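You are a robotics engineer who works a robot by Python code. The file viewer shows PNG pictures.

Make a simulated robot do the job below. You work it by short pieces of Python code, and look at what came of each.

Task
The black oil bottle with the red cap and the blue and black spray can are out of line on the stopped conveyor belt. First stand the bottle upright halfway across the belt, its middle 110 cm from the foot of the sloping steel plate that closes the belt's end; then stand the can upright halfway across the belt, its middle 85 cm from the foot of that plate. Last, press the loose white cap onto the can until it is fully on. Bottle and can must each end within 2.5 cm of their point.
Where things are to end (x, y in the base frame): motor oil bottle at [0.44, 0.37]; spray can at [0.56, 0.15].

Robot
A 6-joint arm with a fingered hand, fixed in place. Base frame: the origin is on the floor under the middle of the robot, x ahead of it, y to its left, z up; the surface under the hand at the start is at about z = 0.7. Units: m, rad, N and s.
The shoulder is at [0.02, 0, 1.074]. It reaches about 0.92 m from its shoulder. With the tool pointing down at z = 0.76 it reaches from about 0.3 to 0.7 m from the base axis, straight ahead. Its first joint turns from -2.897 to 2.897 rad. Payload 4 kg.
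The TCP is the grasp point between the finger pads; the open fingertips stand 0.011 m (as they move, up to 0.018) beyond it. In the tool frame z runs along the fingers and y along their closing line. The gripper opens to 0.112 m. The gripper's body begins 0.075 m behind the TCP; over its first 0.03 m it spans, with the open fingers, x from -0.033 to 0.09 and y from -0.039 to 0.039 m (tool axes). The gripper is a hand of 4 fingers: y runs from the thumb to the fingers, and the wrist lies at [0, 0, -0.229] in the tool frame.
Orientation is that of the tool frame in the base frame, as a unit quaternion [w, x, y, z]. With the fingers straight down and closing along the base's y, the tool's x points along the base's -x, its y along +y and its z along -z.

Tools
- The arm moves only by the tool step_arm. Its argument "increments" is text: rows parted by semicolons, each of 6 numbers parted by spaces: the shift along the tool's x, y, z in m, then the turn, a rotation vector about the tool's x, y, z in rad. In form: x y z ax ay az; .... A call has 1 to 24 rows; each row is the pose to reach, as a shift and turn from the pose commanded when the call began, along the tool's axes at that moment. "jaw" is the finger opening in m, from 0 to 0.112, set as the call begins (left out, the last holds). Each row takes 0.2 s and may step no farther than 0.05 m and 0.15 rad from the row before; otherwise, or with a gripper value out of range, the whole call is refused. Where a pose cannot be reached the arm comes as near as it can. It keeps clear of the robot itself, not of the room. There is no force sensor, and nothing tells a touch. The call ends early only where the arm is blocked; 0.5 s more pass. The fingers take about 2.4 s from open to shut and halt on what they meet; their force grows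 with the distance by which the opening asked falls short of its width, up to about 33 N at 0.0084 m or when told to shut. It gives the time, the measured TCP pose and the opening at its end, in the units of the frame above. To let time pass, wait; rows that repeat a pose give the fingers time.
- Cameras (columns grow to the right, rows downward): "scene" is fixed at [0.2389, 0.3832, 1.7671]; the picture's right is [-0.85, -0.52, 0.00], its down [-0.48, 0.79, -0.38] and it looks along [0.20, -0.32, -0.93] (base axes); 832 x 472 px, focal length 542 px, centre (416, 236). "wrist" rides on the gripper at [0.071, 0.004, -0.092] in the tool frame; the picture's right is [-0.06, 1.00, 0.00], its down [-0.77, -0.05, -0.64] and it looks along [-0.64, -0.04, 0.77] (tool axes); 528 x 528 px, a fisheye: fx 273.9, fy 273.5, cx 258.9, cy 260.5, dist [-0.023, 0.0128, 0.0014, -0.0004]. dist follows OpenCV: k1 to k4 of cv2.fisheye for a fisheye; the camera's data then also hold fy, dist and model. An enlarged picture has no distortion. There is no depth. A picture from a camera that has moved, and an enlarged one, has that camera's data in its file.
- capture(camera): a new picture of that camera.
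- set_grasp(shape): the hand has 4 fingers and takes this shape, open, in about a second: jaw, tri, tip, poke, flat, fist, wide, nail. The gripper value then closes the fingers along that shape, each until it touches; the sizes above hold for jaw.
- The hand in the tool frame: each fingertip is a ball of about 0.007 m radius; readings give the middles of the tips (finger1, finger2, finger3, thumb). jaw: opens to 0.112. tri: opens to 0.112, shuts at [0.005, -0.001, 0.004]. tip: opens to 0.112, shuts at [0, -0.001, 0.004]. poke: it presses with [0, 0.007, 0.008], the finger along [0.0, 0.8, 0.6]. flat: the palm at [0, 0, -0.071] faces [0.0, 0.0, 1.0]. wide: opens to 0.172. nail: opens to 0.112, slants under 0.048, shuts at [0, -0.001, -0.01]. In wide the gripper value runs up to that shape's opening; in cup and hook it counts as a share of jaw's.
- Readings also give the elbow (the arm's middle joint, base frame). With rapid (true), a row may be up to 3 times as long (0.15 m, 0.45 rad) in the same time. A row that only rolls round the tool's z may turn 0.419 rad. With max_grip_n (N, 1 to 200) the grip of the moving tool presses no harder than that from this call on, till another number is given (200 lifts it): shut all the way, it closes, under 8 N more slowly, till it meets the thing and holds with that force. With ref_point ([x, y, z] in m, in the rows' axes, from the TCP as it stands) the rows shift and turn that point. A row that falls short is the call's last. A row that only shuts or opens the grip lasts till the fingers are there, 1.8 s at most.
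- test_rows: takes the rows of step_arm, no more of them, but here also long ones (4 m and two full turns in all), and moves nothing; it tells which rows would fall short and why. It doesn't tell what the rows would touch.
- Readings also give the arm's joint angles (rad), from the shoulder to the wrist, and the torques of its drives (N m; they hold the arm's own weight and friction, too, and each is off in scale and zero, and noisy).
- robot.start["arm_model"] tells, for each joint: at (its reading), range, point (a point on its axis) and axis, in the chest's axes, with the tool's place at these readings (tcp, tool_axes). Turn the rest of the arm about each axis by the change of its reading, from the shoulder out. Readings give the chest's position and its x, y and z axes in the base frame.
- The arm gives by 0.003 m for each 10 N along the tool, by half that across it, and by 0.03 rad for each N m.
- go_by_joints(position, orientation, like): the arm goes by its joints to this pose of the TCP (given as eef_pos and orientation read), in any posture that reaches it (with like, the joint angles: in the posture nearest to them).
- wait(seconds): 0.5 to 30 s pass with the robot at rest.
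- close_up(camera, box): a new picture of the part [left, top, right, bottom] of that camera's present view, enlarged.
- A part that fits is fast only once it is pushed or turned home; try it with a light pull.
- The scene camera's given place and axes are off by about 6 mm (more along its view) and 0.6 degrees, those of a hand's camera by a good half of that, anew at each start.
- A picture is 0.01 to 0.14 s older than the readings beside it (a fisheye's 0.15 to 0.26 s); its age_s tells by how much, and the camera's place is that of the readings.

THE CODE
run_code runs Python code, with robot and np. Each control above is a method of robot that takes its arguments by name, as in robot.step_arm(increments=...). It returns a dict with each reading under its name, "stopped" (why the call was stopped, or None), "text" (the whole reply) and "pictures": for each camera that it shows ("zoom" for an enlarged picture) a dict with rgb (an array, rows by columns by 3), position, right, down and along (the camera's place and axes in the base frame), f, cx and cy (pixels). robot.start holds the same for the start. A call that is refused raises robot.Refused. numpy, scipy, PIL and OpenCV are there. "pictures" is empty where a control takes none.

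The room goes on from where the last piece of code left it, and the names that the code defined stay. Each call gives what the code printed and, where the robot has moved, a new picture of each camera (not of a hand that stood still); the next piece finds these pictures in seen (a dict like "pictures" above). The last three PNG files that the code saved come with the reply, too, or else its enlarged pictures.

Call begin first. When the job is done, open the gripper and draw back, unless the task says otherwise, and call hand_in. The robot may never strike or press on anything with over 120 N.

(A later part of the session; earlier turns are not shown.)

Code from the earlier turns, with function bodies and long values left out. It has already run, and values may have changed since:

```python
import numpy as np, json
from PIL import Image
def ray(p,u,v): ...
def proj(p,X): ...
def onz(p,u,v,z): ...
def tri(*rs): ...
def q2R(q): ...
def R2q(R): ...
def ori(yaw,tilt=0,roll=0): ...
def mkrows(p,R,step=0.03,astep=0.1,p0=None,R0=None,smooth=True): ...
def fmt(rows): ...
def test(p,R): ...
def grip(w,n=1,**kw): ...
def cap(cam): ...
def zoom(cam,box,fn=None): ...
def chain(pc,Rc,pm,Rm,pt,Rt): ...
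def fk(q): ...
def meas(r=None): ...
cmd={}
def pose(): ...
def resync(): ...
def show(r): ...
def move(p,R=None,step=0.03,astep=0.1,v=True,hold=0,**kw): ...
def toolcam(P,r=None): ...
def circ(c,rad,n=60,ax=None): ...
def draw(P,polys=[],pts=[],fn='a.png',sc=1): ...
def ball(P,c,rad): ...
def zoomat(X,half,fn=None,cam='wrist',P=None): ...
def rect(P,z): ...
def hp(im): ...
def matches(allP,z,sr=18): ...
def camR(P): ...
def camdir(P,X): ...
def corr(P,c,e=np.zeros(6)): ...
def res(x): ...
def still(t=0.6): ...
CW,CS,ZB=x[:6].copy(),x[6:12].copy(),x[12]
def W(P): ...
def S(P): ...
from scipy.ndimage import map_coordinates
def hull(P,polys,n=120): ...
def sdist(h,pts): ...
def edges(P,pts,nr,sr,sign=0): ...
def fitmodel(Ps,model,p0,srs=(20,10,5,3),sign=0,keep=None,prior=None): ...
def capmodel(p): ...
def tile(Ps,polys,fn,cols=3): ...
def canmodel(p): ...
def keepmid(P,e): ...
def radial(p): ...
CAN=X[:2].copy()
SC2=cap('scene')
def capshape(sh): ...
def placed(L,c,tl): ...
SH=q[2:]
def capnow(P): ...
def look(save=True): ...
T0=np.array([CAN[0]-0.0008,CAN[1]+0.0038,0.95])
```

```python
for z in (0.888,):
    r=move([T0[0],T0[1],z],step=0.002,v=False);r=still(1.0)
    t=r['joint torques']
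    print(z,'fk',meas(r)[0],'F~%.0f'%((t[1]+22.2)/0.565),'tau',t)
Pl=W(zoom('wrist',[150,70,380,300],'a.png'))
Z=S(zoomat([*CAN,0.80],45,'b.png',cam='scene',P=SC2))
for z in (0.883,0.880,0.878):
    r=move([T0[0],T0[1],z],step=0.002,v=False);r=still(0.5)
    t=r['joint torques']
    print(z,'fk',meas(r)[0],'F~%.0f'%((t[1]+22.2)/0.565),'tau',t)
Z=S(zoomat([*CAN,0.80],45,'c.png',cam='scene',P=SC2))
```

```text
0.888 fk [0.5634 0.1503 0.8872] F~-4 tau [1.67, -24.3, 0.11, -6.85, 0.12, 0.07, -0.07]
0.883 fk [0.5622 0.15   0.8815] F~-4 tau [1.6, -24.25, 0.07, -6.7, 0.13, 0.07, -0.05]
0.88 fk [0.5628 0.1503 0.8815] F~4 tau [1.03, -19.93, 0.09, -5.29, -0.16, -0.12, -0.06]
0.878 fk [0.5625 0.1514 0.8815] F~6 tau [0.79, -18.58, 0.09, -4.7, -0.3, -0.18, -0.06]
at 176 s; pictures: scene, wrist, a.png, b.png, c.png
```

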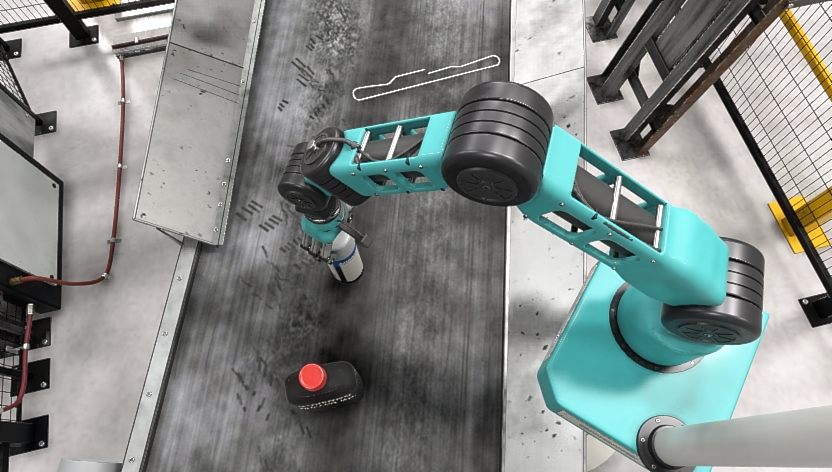

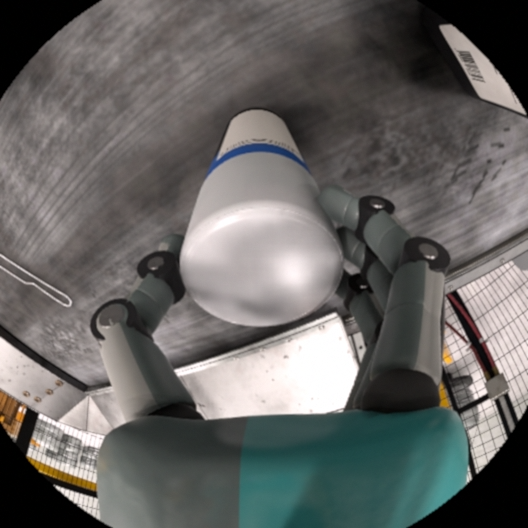

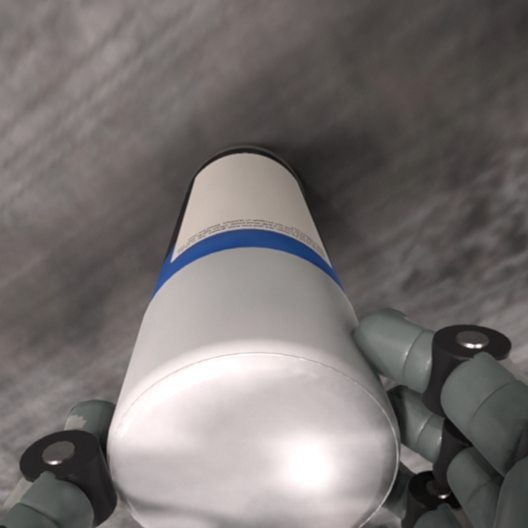

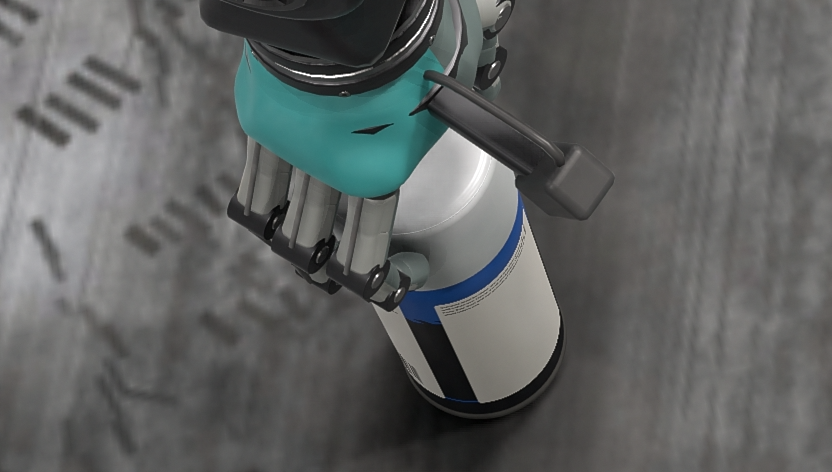

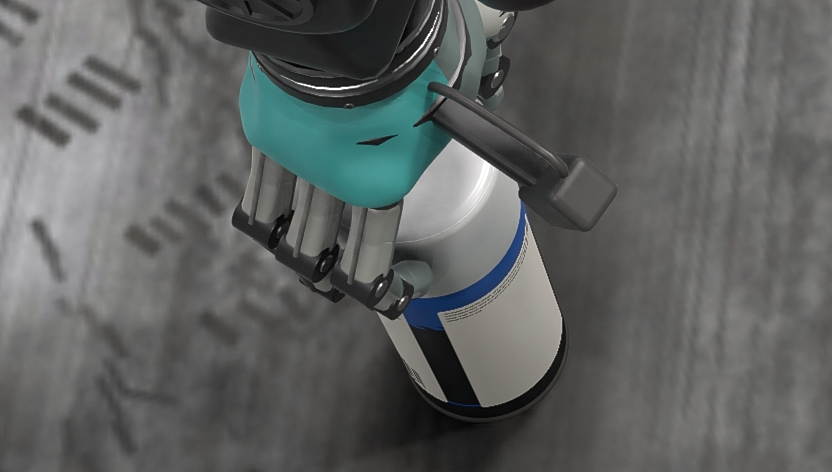

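```python
r=move([T0[0],T0[1],0.8805],step=0.002,v=False)
r=grip(0.105,n=8)
r=move([T0[0],T0[1],0.96],step=0.012,v=False);r=still(0.8)
D=[W(zoomat([*CAN,0.85],75))]
for p,R in [([0.55,0.07,0.96],ori(75)),([0.56,0.21,0.97],ori(-80)),([0.47,0.125,0.96],ori(15.5))]:
    r=move(p,R,v=False,astep=0.14);r=still(0.8);show(r)
    D.append(W(zoomat([*CAN,0.85],65)))
r=move([0.47,0.125,0.96],ori(radial([0.47,0.125]),0),v=False)
r=move([0.47,0.125,0.88],ori(radial([0.47,0.125]),40),v=False);r=still(0.8);show(r)
D.append(W(zoomat([*CAN,0.85],75,'b.png')))
tile(D,[],'a.png',cols=3)
```

```text
t 180.2 pos [0.5625 0.1511 0.881 ] fk [0.5619 0.1506 0.8802] cmd [0.5625 0.1523 0.8805] w 0.1049 stopped None
  rot err deg (base) [-0.24 -0.17 -0.1 ] [-0.34 -0.34  0.  ] q [-0.274, 0.873, 0.0, 1.478, 0.007, 0.789, -1.3] tau [1.6, -22.03, 0.12, -5.71, 0.1, 0.05, -0.05]
  tips [[0.0191, 0.0588, 0.0043], [-0.0004, 0.0592, 0.005], [-0.0185, 0.0591, 0.0047], [0.0, -0.06, 0.0035]]
t 186.0 pos [0.5497 0.0683 0.9617] fk [0.5492 0.0692 0.9602] cmd [0.55 0.07 0.96] w 0.1049 stopped None
  rot err deg (base) [-0.23 -0.18 -0.07] [-0.36 -0.28 -0.11] q [-0.133, 0.688, 0.0, 1.564, 0.007, 0.887, -2.751] tau [1.63, -19.72, 0.1, -6.18, 0.08, 0.08, -0.04]
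t 191.2 pos [0.5608 0.2091 0.9724] fk [0.5606 0.2085 0.9709] cmd [0.56 0.21 0.97] w 0.1049 stopped None
  rot err deg (base) [-0.02  0.07  0.09] [0.   0.   0.07] q [-0.368, 0.787, 0.0, 1.319, 0.0, 1.037, 0.192] tau [1.6, -21.95, 0.15, -6.71, 0.11, 0.05, -0.07]
t 194.7 pos [0.4699 0.1249 0.9599] fk [0.4698 0.124  0.9588] cmd [0.47  0.125 0.96 ] w 0.1049 stopped None
  rot err deg (base) [ 0.08 -0.26 -0.3 ] [ 0.16 -0.33 -0.1 ] q [-0.269, 0.55, 0.0, 1.852, 0.0, 0.735, -1.567] tau [1.61, -16.87, 0.15, -5.64, 0.08, 0.08, -0.05]
t 197.9 pos [0.4712 0.1239 0.8809] fk [0.4706 0.1237 0.8811] cmd [0.47  0.125 0.88 ] w 0.1049 stopped None
  rot err deg (base) [ 0.05 -0.32 -0.2 ] [ 0.04 -0.38 -0.36] q [-0.269, 0.668, 0.0, 2.433, 0.002, -0.663, -1.569] tau [1.74, -16.01, 0.1, -2.35, 0.09, -0.39, -0.05]
at 198 s; pictures: scene, wrist, b.png, a.png
```

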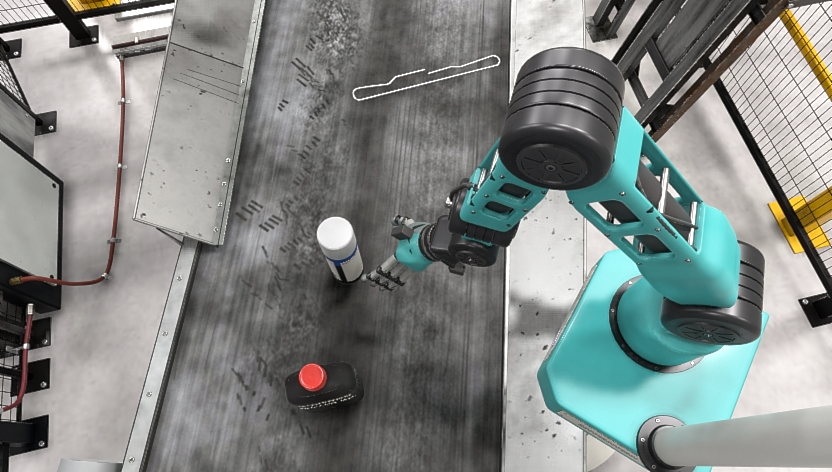

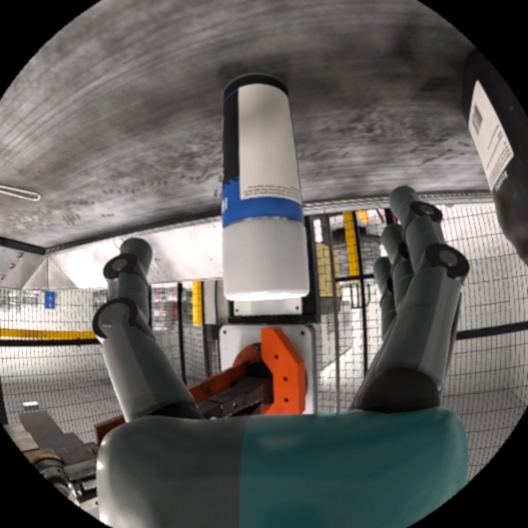

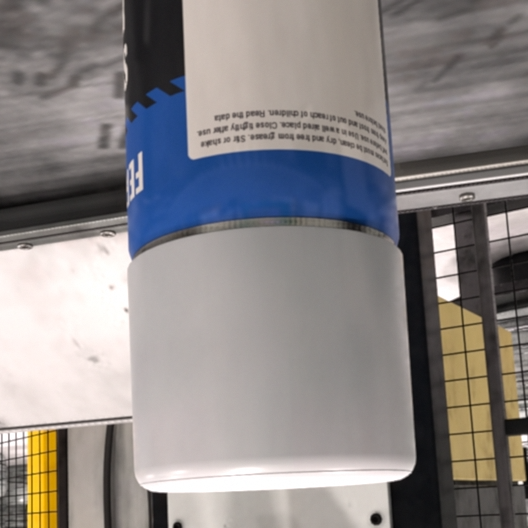

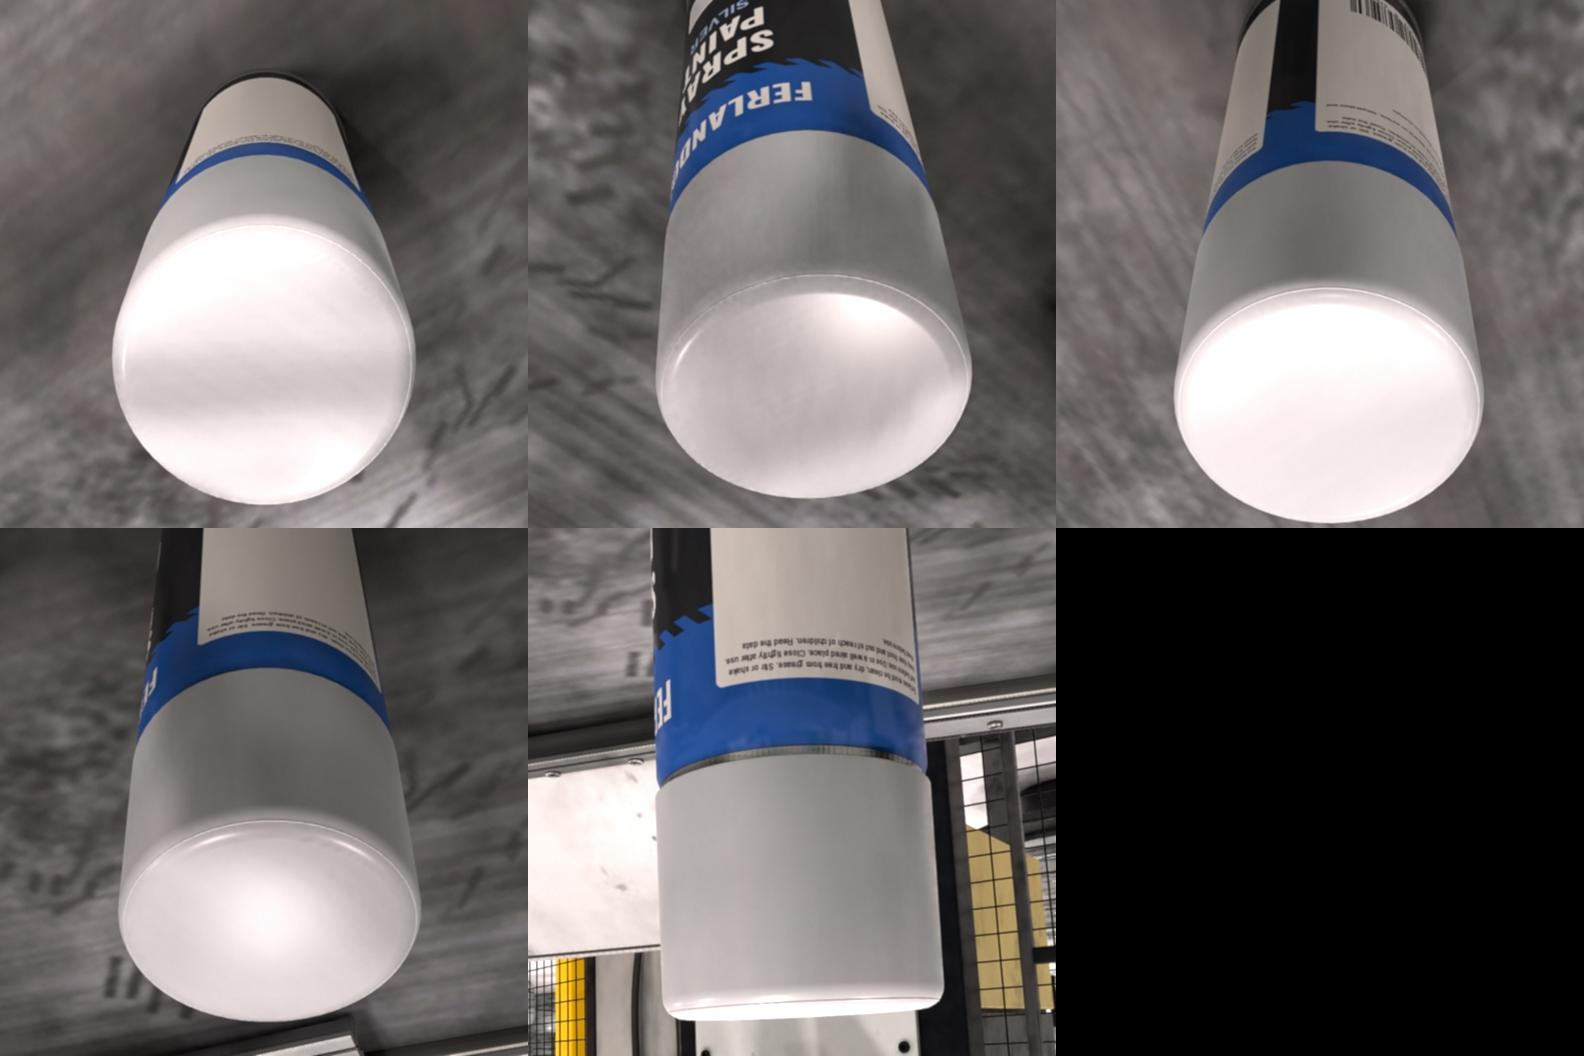

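```python
def keeptop(P,e):
    a=proj(P,[*CAN,0.855]);b=proj(P,[*CAN,0.9]);t=(e-a)@(b-a)/((b-a)@(b-a));return (t>0.1)
qq=fitmodel(D[:4],lambda p:placed(capshape(SH),p[:3],[0,0]),[*CAN,0.847],srs=(14,8,4),keep=keeptop)
qq2=fitmodel(D[:4],lambda p:placed(capshape(SH),p[:3],p[3:]),[*qq,0,0],srs=(6,4),keep=keeptop)
sidepose=(cmd['p'].copy(),cmd['R'])
Sb=W(zoomat([CAN[0]-0.03,CAN[1]-0.008,0.848],50,'a.png'))
def band(P):
    # vertical profile on the can's near wall
    out=[]
    for az in (-35,0,35):
        d=np.array(P['position'][:2])-qq[:2];a=np.arctan2(d[1],d[0])+np.radians(az)
        zs=np.arange(0.83,0.856,0.0005)
        X=np.c_[np.full_like(zs,qq[0]+0.0318*np.cos(a)),np.full_like(zs,qq[1]+0.0318*np.sin(a)),zs]
        uv=proj(P,X);c=np.stack([map_coordinates(P['rgb'][...,k].astype(float),[uv[:,1],uv[:,0]],order=1) for k in range(3)],-1)
        blue=(c[:,2]-c[:,0])>35
        zb0,zb1=zs[blue].min(),zs[blue].max()
        g=np.gradient(c[:,0]);k=np.where(zs>zb1+0.0007)[0];zc=zs[k[g[k].argmax()]]
        out.append((zb0,zb1,zc))
    return np.array(out)
print(band(Sb))
```

```text
fit [0.5623 0.1471 0.847 ] med px 0.8627124631527598 217
fit [ 0.5618  0.1452  0.8479 -0.0513  0.0124] med px 1.0919389486463165 257
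[[0.8325 0.8465 0.849 ]
 [0.833  0.847  0.849 ]
 [0.83   0.847  0.849 ]]
at 198 s; pictures: a.png
```

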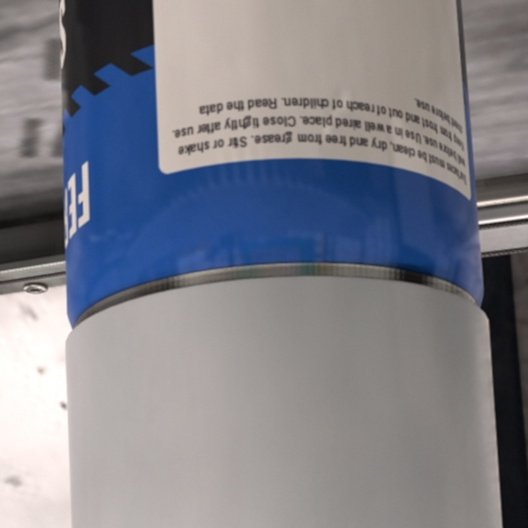

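```python
CAN=qq[:2].copy()
yr=radial([0.47,0.125])
r=move([0.47,0.125,0.96],ori(yr,0),v=False)
r=grip(0.003,n=1);r=grip(0.003,n=3)
T1=np.array([CAN[0]-0.0005,CAN[1]-0.001])
r=move([*T1,0.96],ori(yr),v=False)
r=move([*T1,0.918],step=0.01);r=still(0.6);show(r)
base=r['joint torques'][1]
P=W(zoom('wrist',[150,100,380,330]));draw(P,placed(capshape(SH),qq,[0,0])[:2],[np.r_[CAN,0.899]],fn='a.png',sc=1.5)
Z=S(zoomat([*CAN,0.85],45,'b.png',cam='scene',P=SC2))
```

```text
t 204.6 pos [0.4711 0.1227 0.9608] fk [0.47   0.1226 0.9599] cmd [0.47  0.125 0.96 ] w 0.0032 stopped None
  rot err deg (base) [-0.08 -0.   -0.01] [-0.1  -0.13 -0.01] q [-0.267, 0.55, 0.0, 1.847, 0.002, 0.745, -1.576] tau [1.65, -17.0, 0.08, -5.67, 0.09, 0.08, -0.06]
  tips [[0.0188, 0.008, 0.0058], [0.0002, 0.0089, 0.0044], [-0.0186, 0.0076, 0.0043], [-0.0006, -0.0108, 0.0035]]
t 205.2 pos [0.4711 0.1227 0.9608] fk [0.47   0.1226 0.9599] cmd [0.47  0.125 0.96 ] w 0.0027 stopped None
  rot err deg (base) [-0.08 -0.   -0.01] [-0.1  -0.13 -0.01] q [-0.267, 0.55, 0.0, 1.847, 0.002, 0.745, -1.576] tau [1.62, -16.96, 0.15, -5.66, 0.1, 0.09, -0.04]
  tips [[0.0186, 0.008, 0.0042], [0.0002, 0.0089, 0.0044], [-0.0186, 0.0076, 0.0043], [-0.0006, -0.0108, 0.0035]]
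t 207.9 pos [0.5616 0.144  0.9191] fk [0.5614 0.1433 0.9175] cmd [0.5618 0.1461 0.918 ] w 0.0027 stopped None
  rot err deg (base) [-0.11 -0.01  0.06] [-0.1  -0.13 -0.01] q [-0.26, 0.81, 0.0, 1.47, 0.003, 0.862, -1.585] tau [1.48, -21.36, 0.06, -6.24, 0.11, 0.0, -0.02]
t 208.5 pos [0.5617 0.144  0.9193] fk [0.5614 0.1433 0.9175] cmd [0.5618 0.1461 0.918 ] w 0.0027 stopped None
  rot err deg (base) [-0.11 -0.01  0.06] [-0.1  -0.13 -0.01] q [-0.26, 0.81, 0.0, 1.47, 0.003, 0.862, -1.585] tau [1.62, -21.84, 0.08, -5.94, 0.11, 0.08, -0.06]
at 208 s; pictures: scene, wrist, a.png, b.png
```

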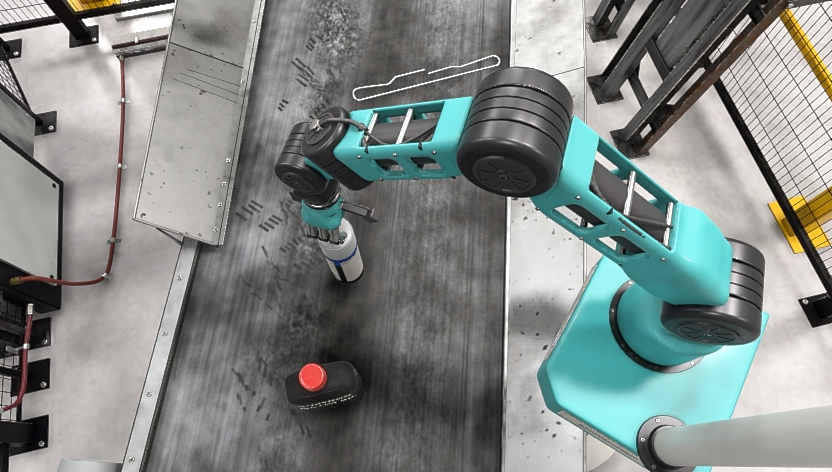

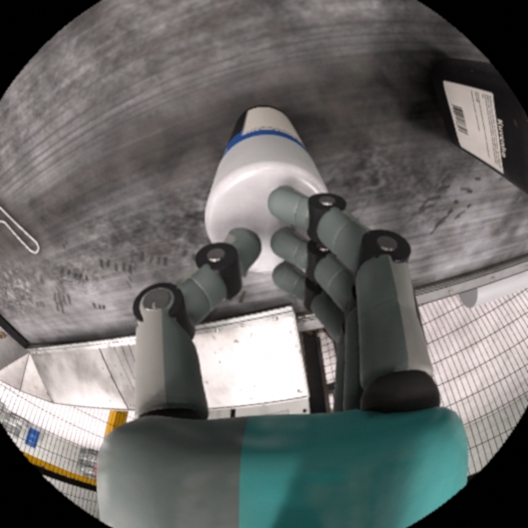

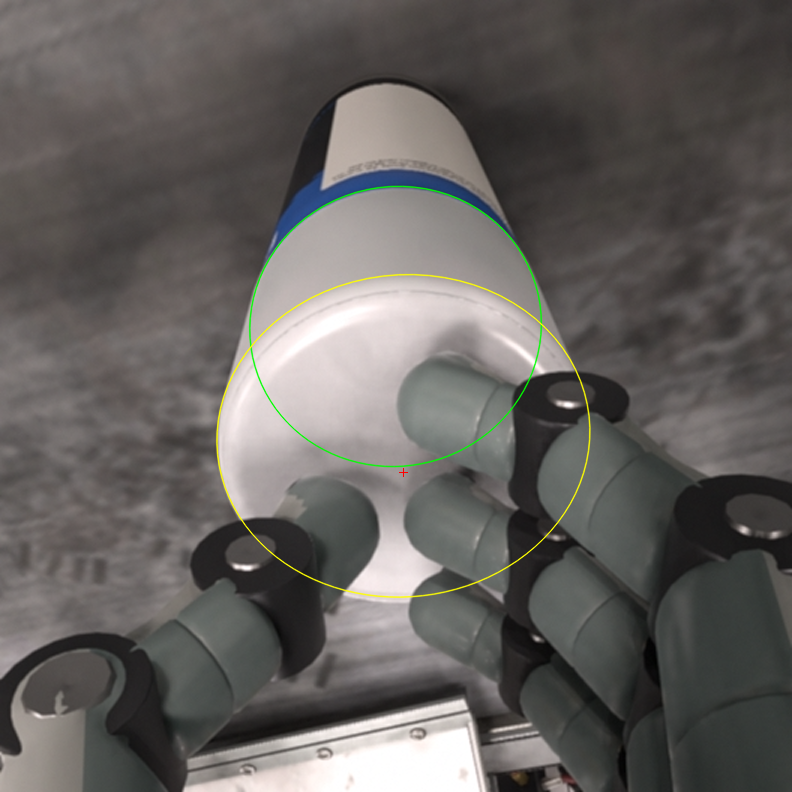

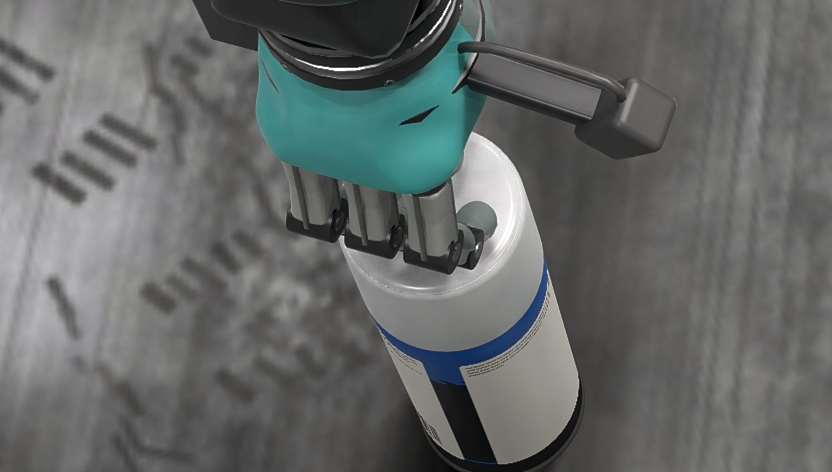

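```python
T1+=[0,0.001]
p_ref=None
for z in (0.912,0.909,0.905,0.901,0.897,0.893,0.889,0.885,0.882):
    r=move([*T1,z],step=0.003,v=False);r=still(0.5)
    t=r['joint torques'];F=(t[1]-base)/0.56;pf=meas(r)[0]
    if p_ref is None:p_ref=pf
    print(z,'fk',pf,'F~%.0f'%F,'tau',t,r['fingertips'][1],r['fingertips'][3])
    if F>48 or np.linalg.norm((pf-p_ref)[:2])>0.005: break
Z=S(zoomat([*CAN,0.85],45,'b.png',cam='scene',P=SC2))
P=W(zoom('wrist',[150,100,380,330],'a.png'))
```

```text
0.912 fk [0.5616 0.1459 0.9125] F~0 tau [1.63, -21.79, 0.13, -5.97, 0.1, 0.1, -0.07] [0.0002, 0.0089, 0.0044] [-0.0006, -0.0108, 0.0035]
0.909 fk [0.5613 0.1456 0.91  ] F~3 tau [1.24, -19.98, 0.11, -5.67, 0.0, -0.04, -0.08] [0.0002, 0.0089, 0.0044] [-0.0006, -0.0108, 0.0035]
0.905 fk [0.5615 0.1447 0.9089] F~9 tau [1.91, -16.9, 0.13, -4.48, 0.33, -0.31, -0.1] [0.0002, 0.0089, 0.0044] [0.0002, -0.0083, 0.0027]
0.901 fk [0.562  0.1458 0.9094] F~18 tau [1.8, -11.85, 0.19, -2.51, 0.14, -0.83, -0.05] [0.0002, 0.0089, 0.0044] [0.0002, -0.0083, 0.0027]
0.897 fk [0.5625 0.1463 0.909 ] F~27 tau [1.2, -6.82, 0.12, -1.12, -0.31, -1.26, -0.06] [0.0002, 0.0089, 0.0044] [-0.0002, -0.0101, 0.0025]
0.893 fk [0.5629 0.1456 0.9091] F~36 tau [0.16, -1.5, 0.07, 0.83, -0.53, -1.55, -0.07] [-0.0002, 0.0095, 0.0045] [-0.0002, -0.0082, 0.0034]
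0.889 fk [0.5632 0.1469 0.909 ] F~46 tau [2.2, 4.15, 0.09, 2.98, 0.06, -2.0, -0.1] [0.0002, 0.0068, 0.0043] [0.0, -0.0101, 0.0011]
0.885 fk [0.5636 0.1475 0.9097] F~54 tau [0.83, 8.54, 0.11, 4.07, -0.43, -2.47, -0.08] [-0.0007, 0.0081, 0.0043] [-0.0003, -0.0087, 0.0029]
at 219 s; pictures: scene, wrist, b.png, a.png
```

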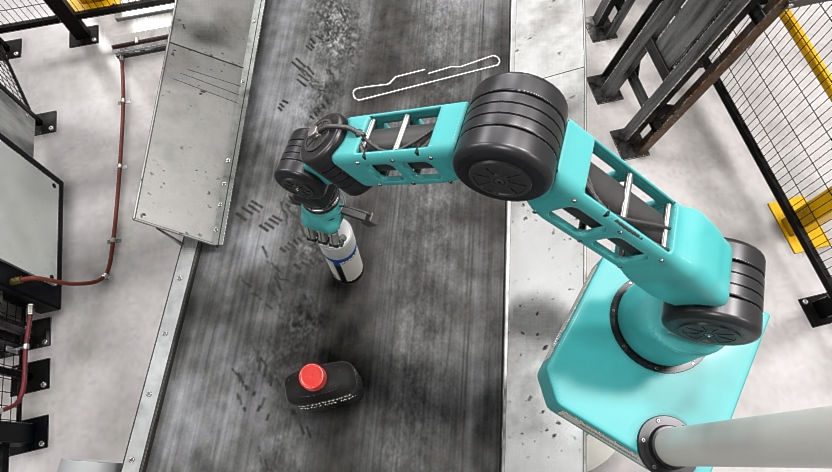

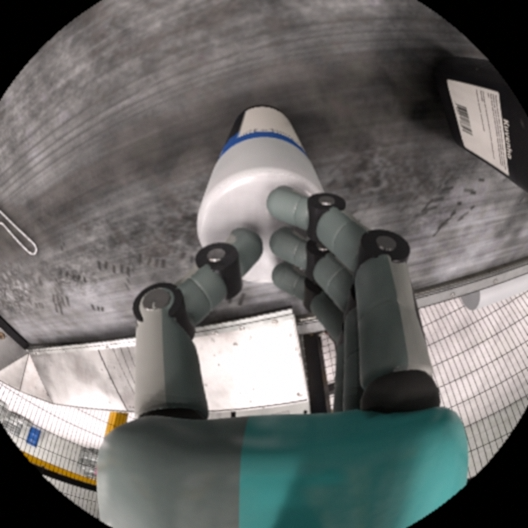

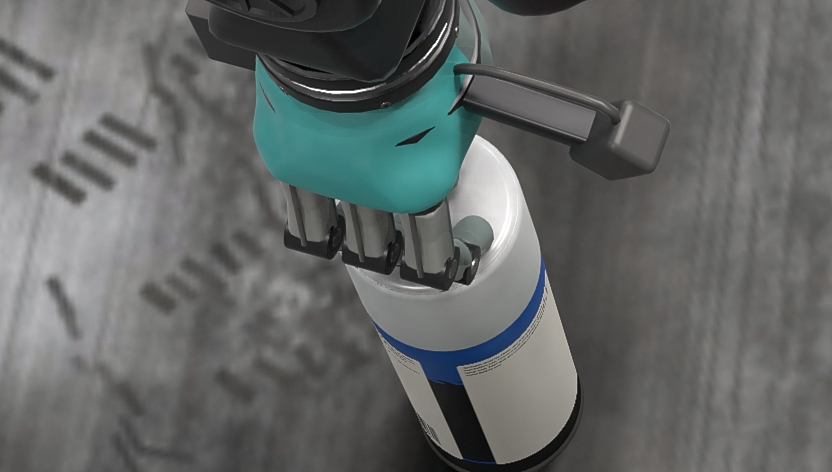

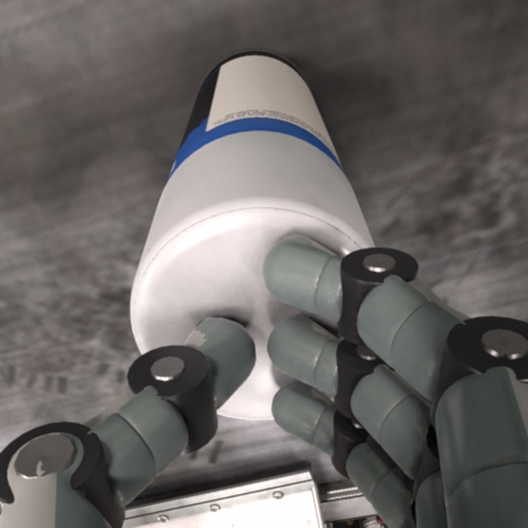

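```python
r=move([*T1,0.916],step=0.003,v=False)
r=move([*T1,0.96],step=0.015,v=False)
r=move([0.47,0.125,0.96],ori(yr,0),v=False,jaw=0.112)
r=move(*sidepose,v=False);r=still(0.8);show(r)
Sa=W(zoomat([CAN[0]-0.03,CAN[1]-0.008,0.848],50))
print(band(Sa))
Image.fromarray(np.hstack([Sb['rgb'],Sa['rgb']])).save('a.png')
r=move([0.47,0.125,0.97],ori(yr,0),v=False)
r=move([0.40,0.11,1.05],ori(yr,0),v=False)
r=move([0.38,-0.03,1.05],ori(0,0),v=False);r=still(1.5);show(r)
Zf=S(zoom('scene',[250,200,410,430]))
draw(Zf,[circ([0.56,0.15,0.899],0.032),circ([0.56,0.15,ZB],0.032),circ([0.44,0.37,0.927],0.0195)],fn='b.png',sc=2)
```

```text
t 226.8 pos [0.4705 0.1223 0.8802] fk [0.47   0.1224 0.8797] cmd [0.47  0.125 0.88 ] w 0.1117 stopped None
  rot err deg (base) [ 0.21 -0.28 -0.08] [ 0.24 -0.09 -0.03] q [-0.26, 0.672, 0.0, 2.436, -0.01, -0.67, -1.583] tau [1.63, -15.97, 0.16, -2.3, 0.06, -0.38, -0.06]
[[0.8315 0.8455 0.8475]
 [0.8315 0.8455 0.848 ]
 [0.83   0.8455 0.8475]]
t 232.9 pos [ 0.3813 -0.0318  1.0505] fk [ 0.3812 -0.0318  1.0503] cmd [ 0.38 -0.03  1.05] w 0.1117 stopped None
  rot err deg (base) [ 0.06 -0.27  0.1 ] [ 0.11 -0.23 -0.  ] q [0.089, 0.188, 0.0, 2.096, -0.002, 0.853, -1.66] tau [1.63, -10.64, 0.12, -5.98, 0.1, 0.08, -0.06]
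at 233 s; pictures: scene, wrist, a.png, b.png
```

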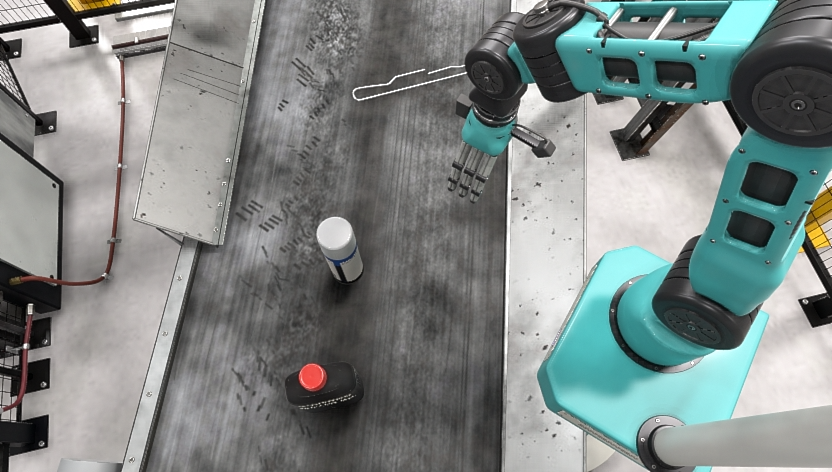

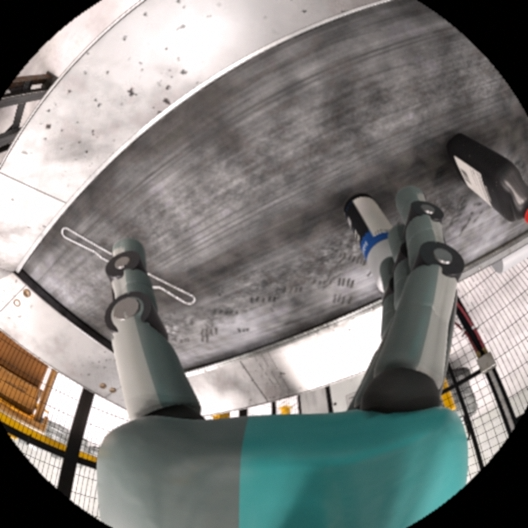

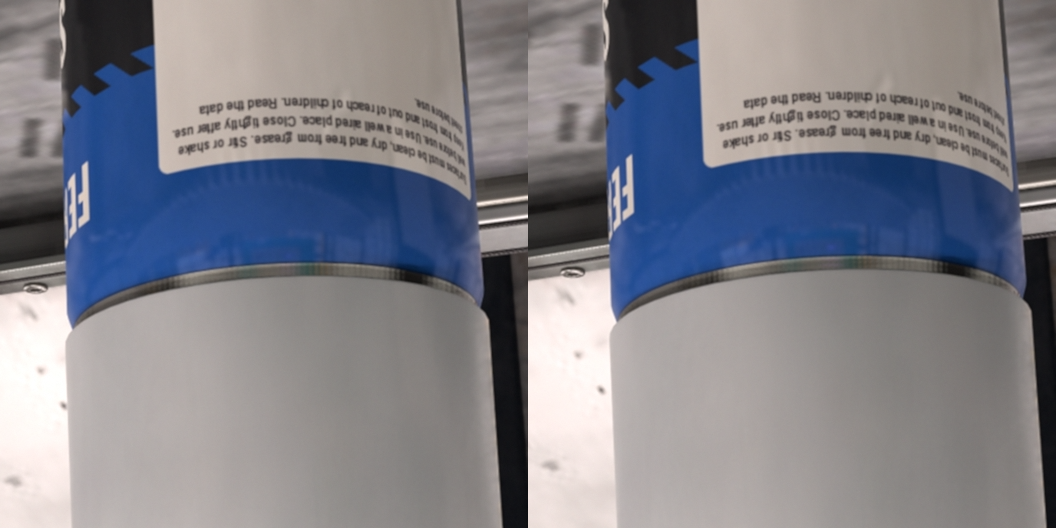

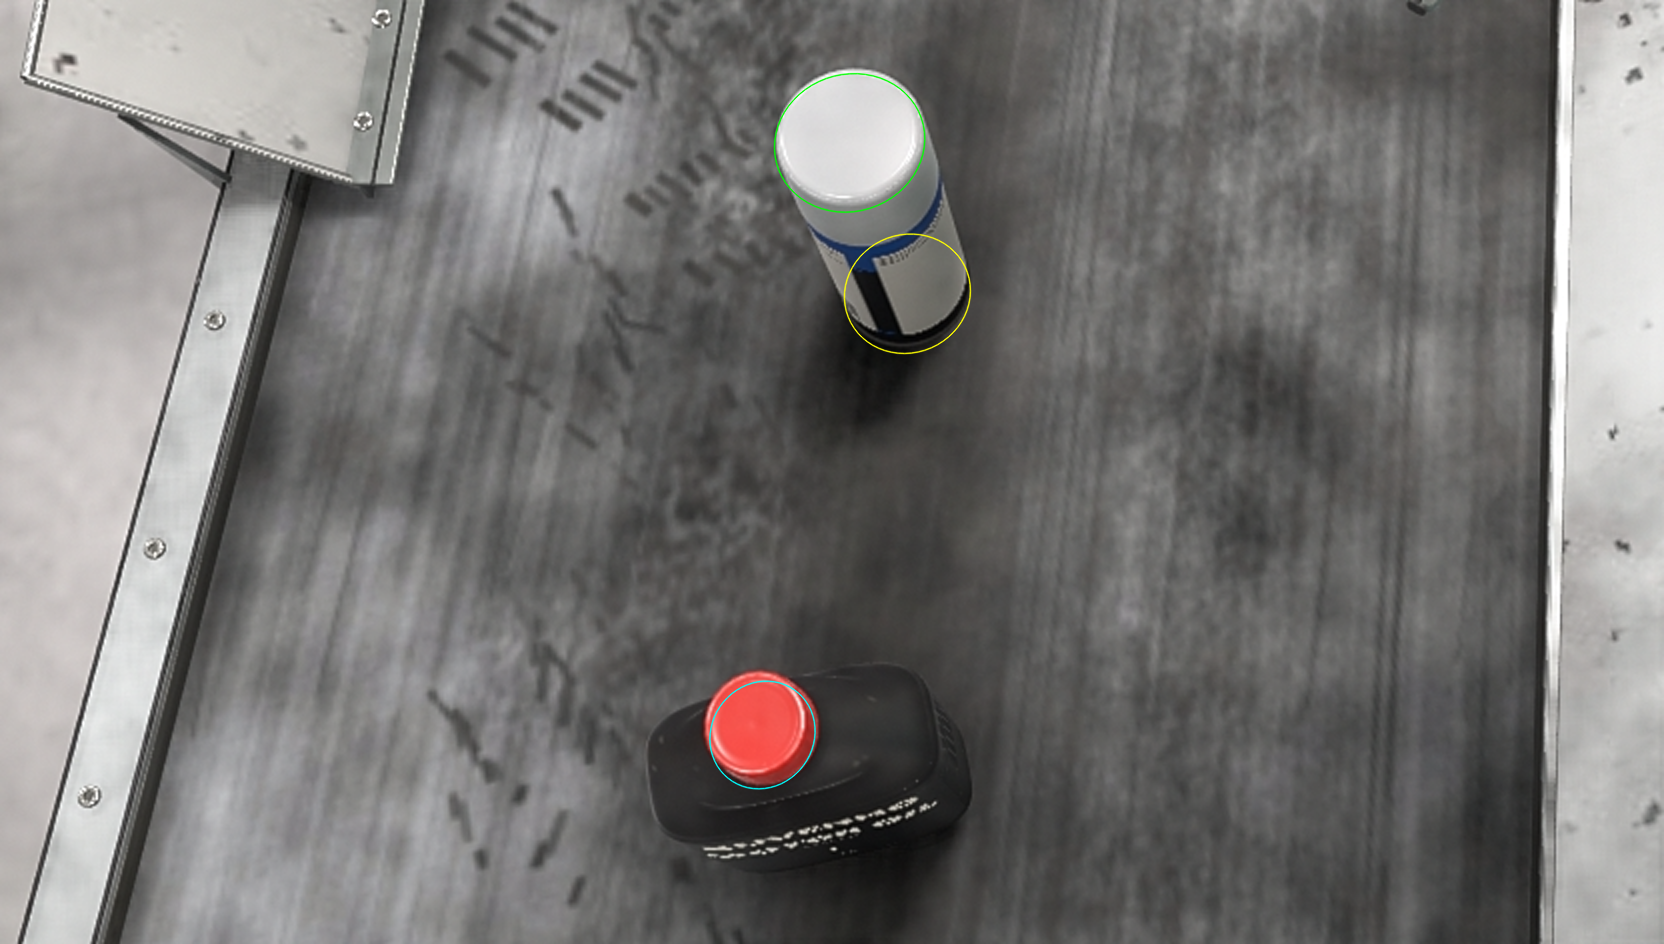

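Request:
hand_in()

```text
Handed in.
```

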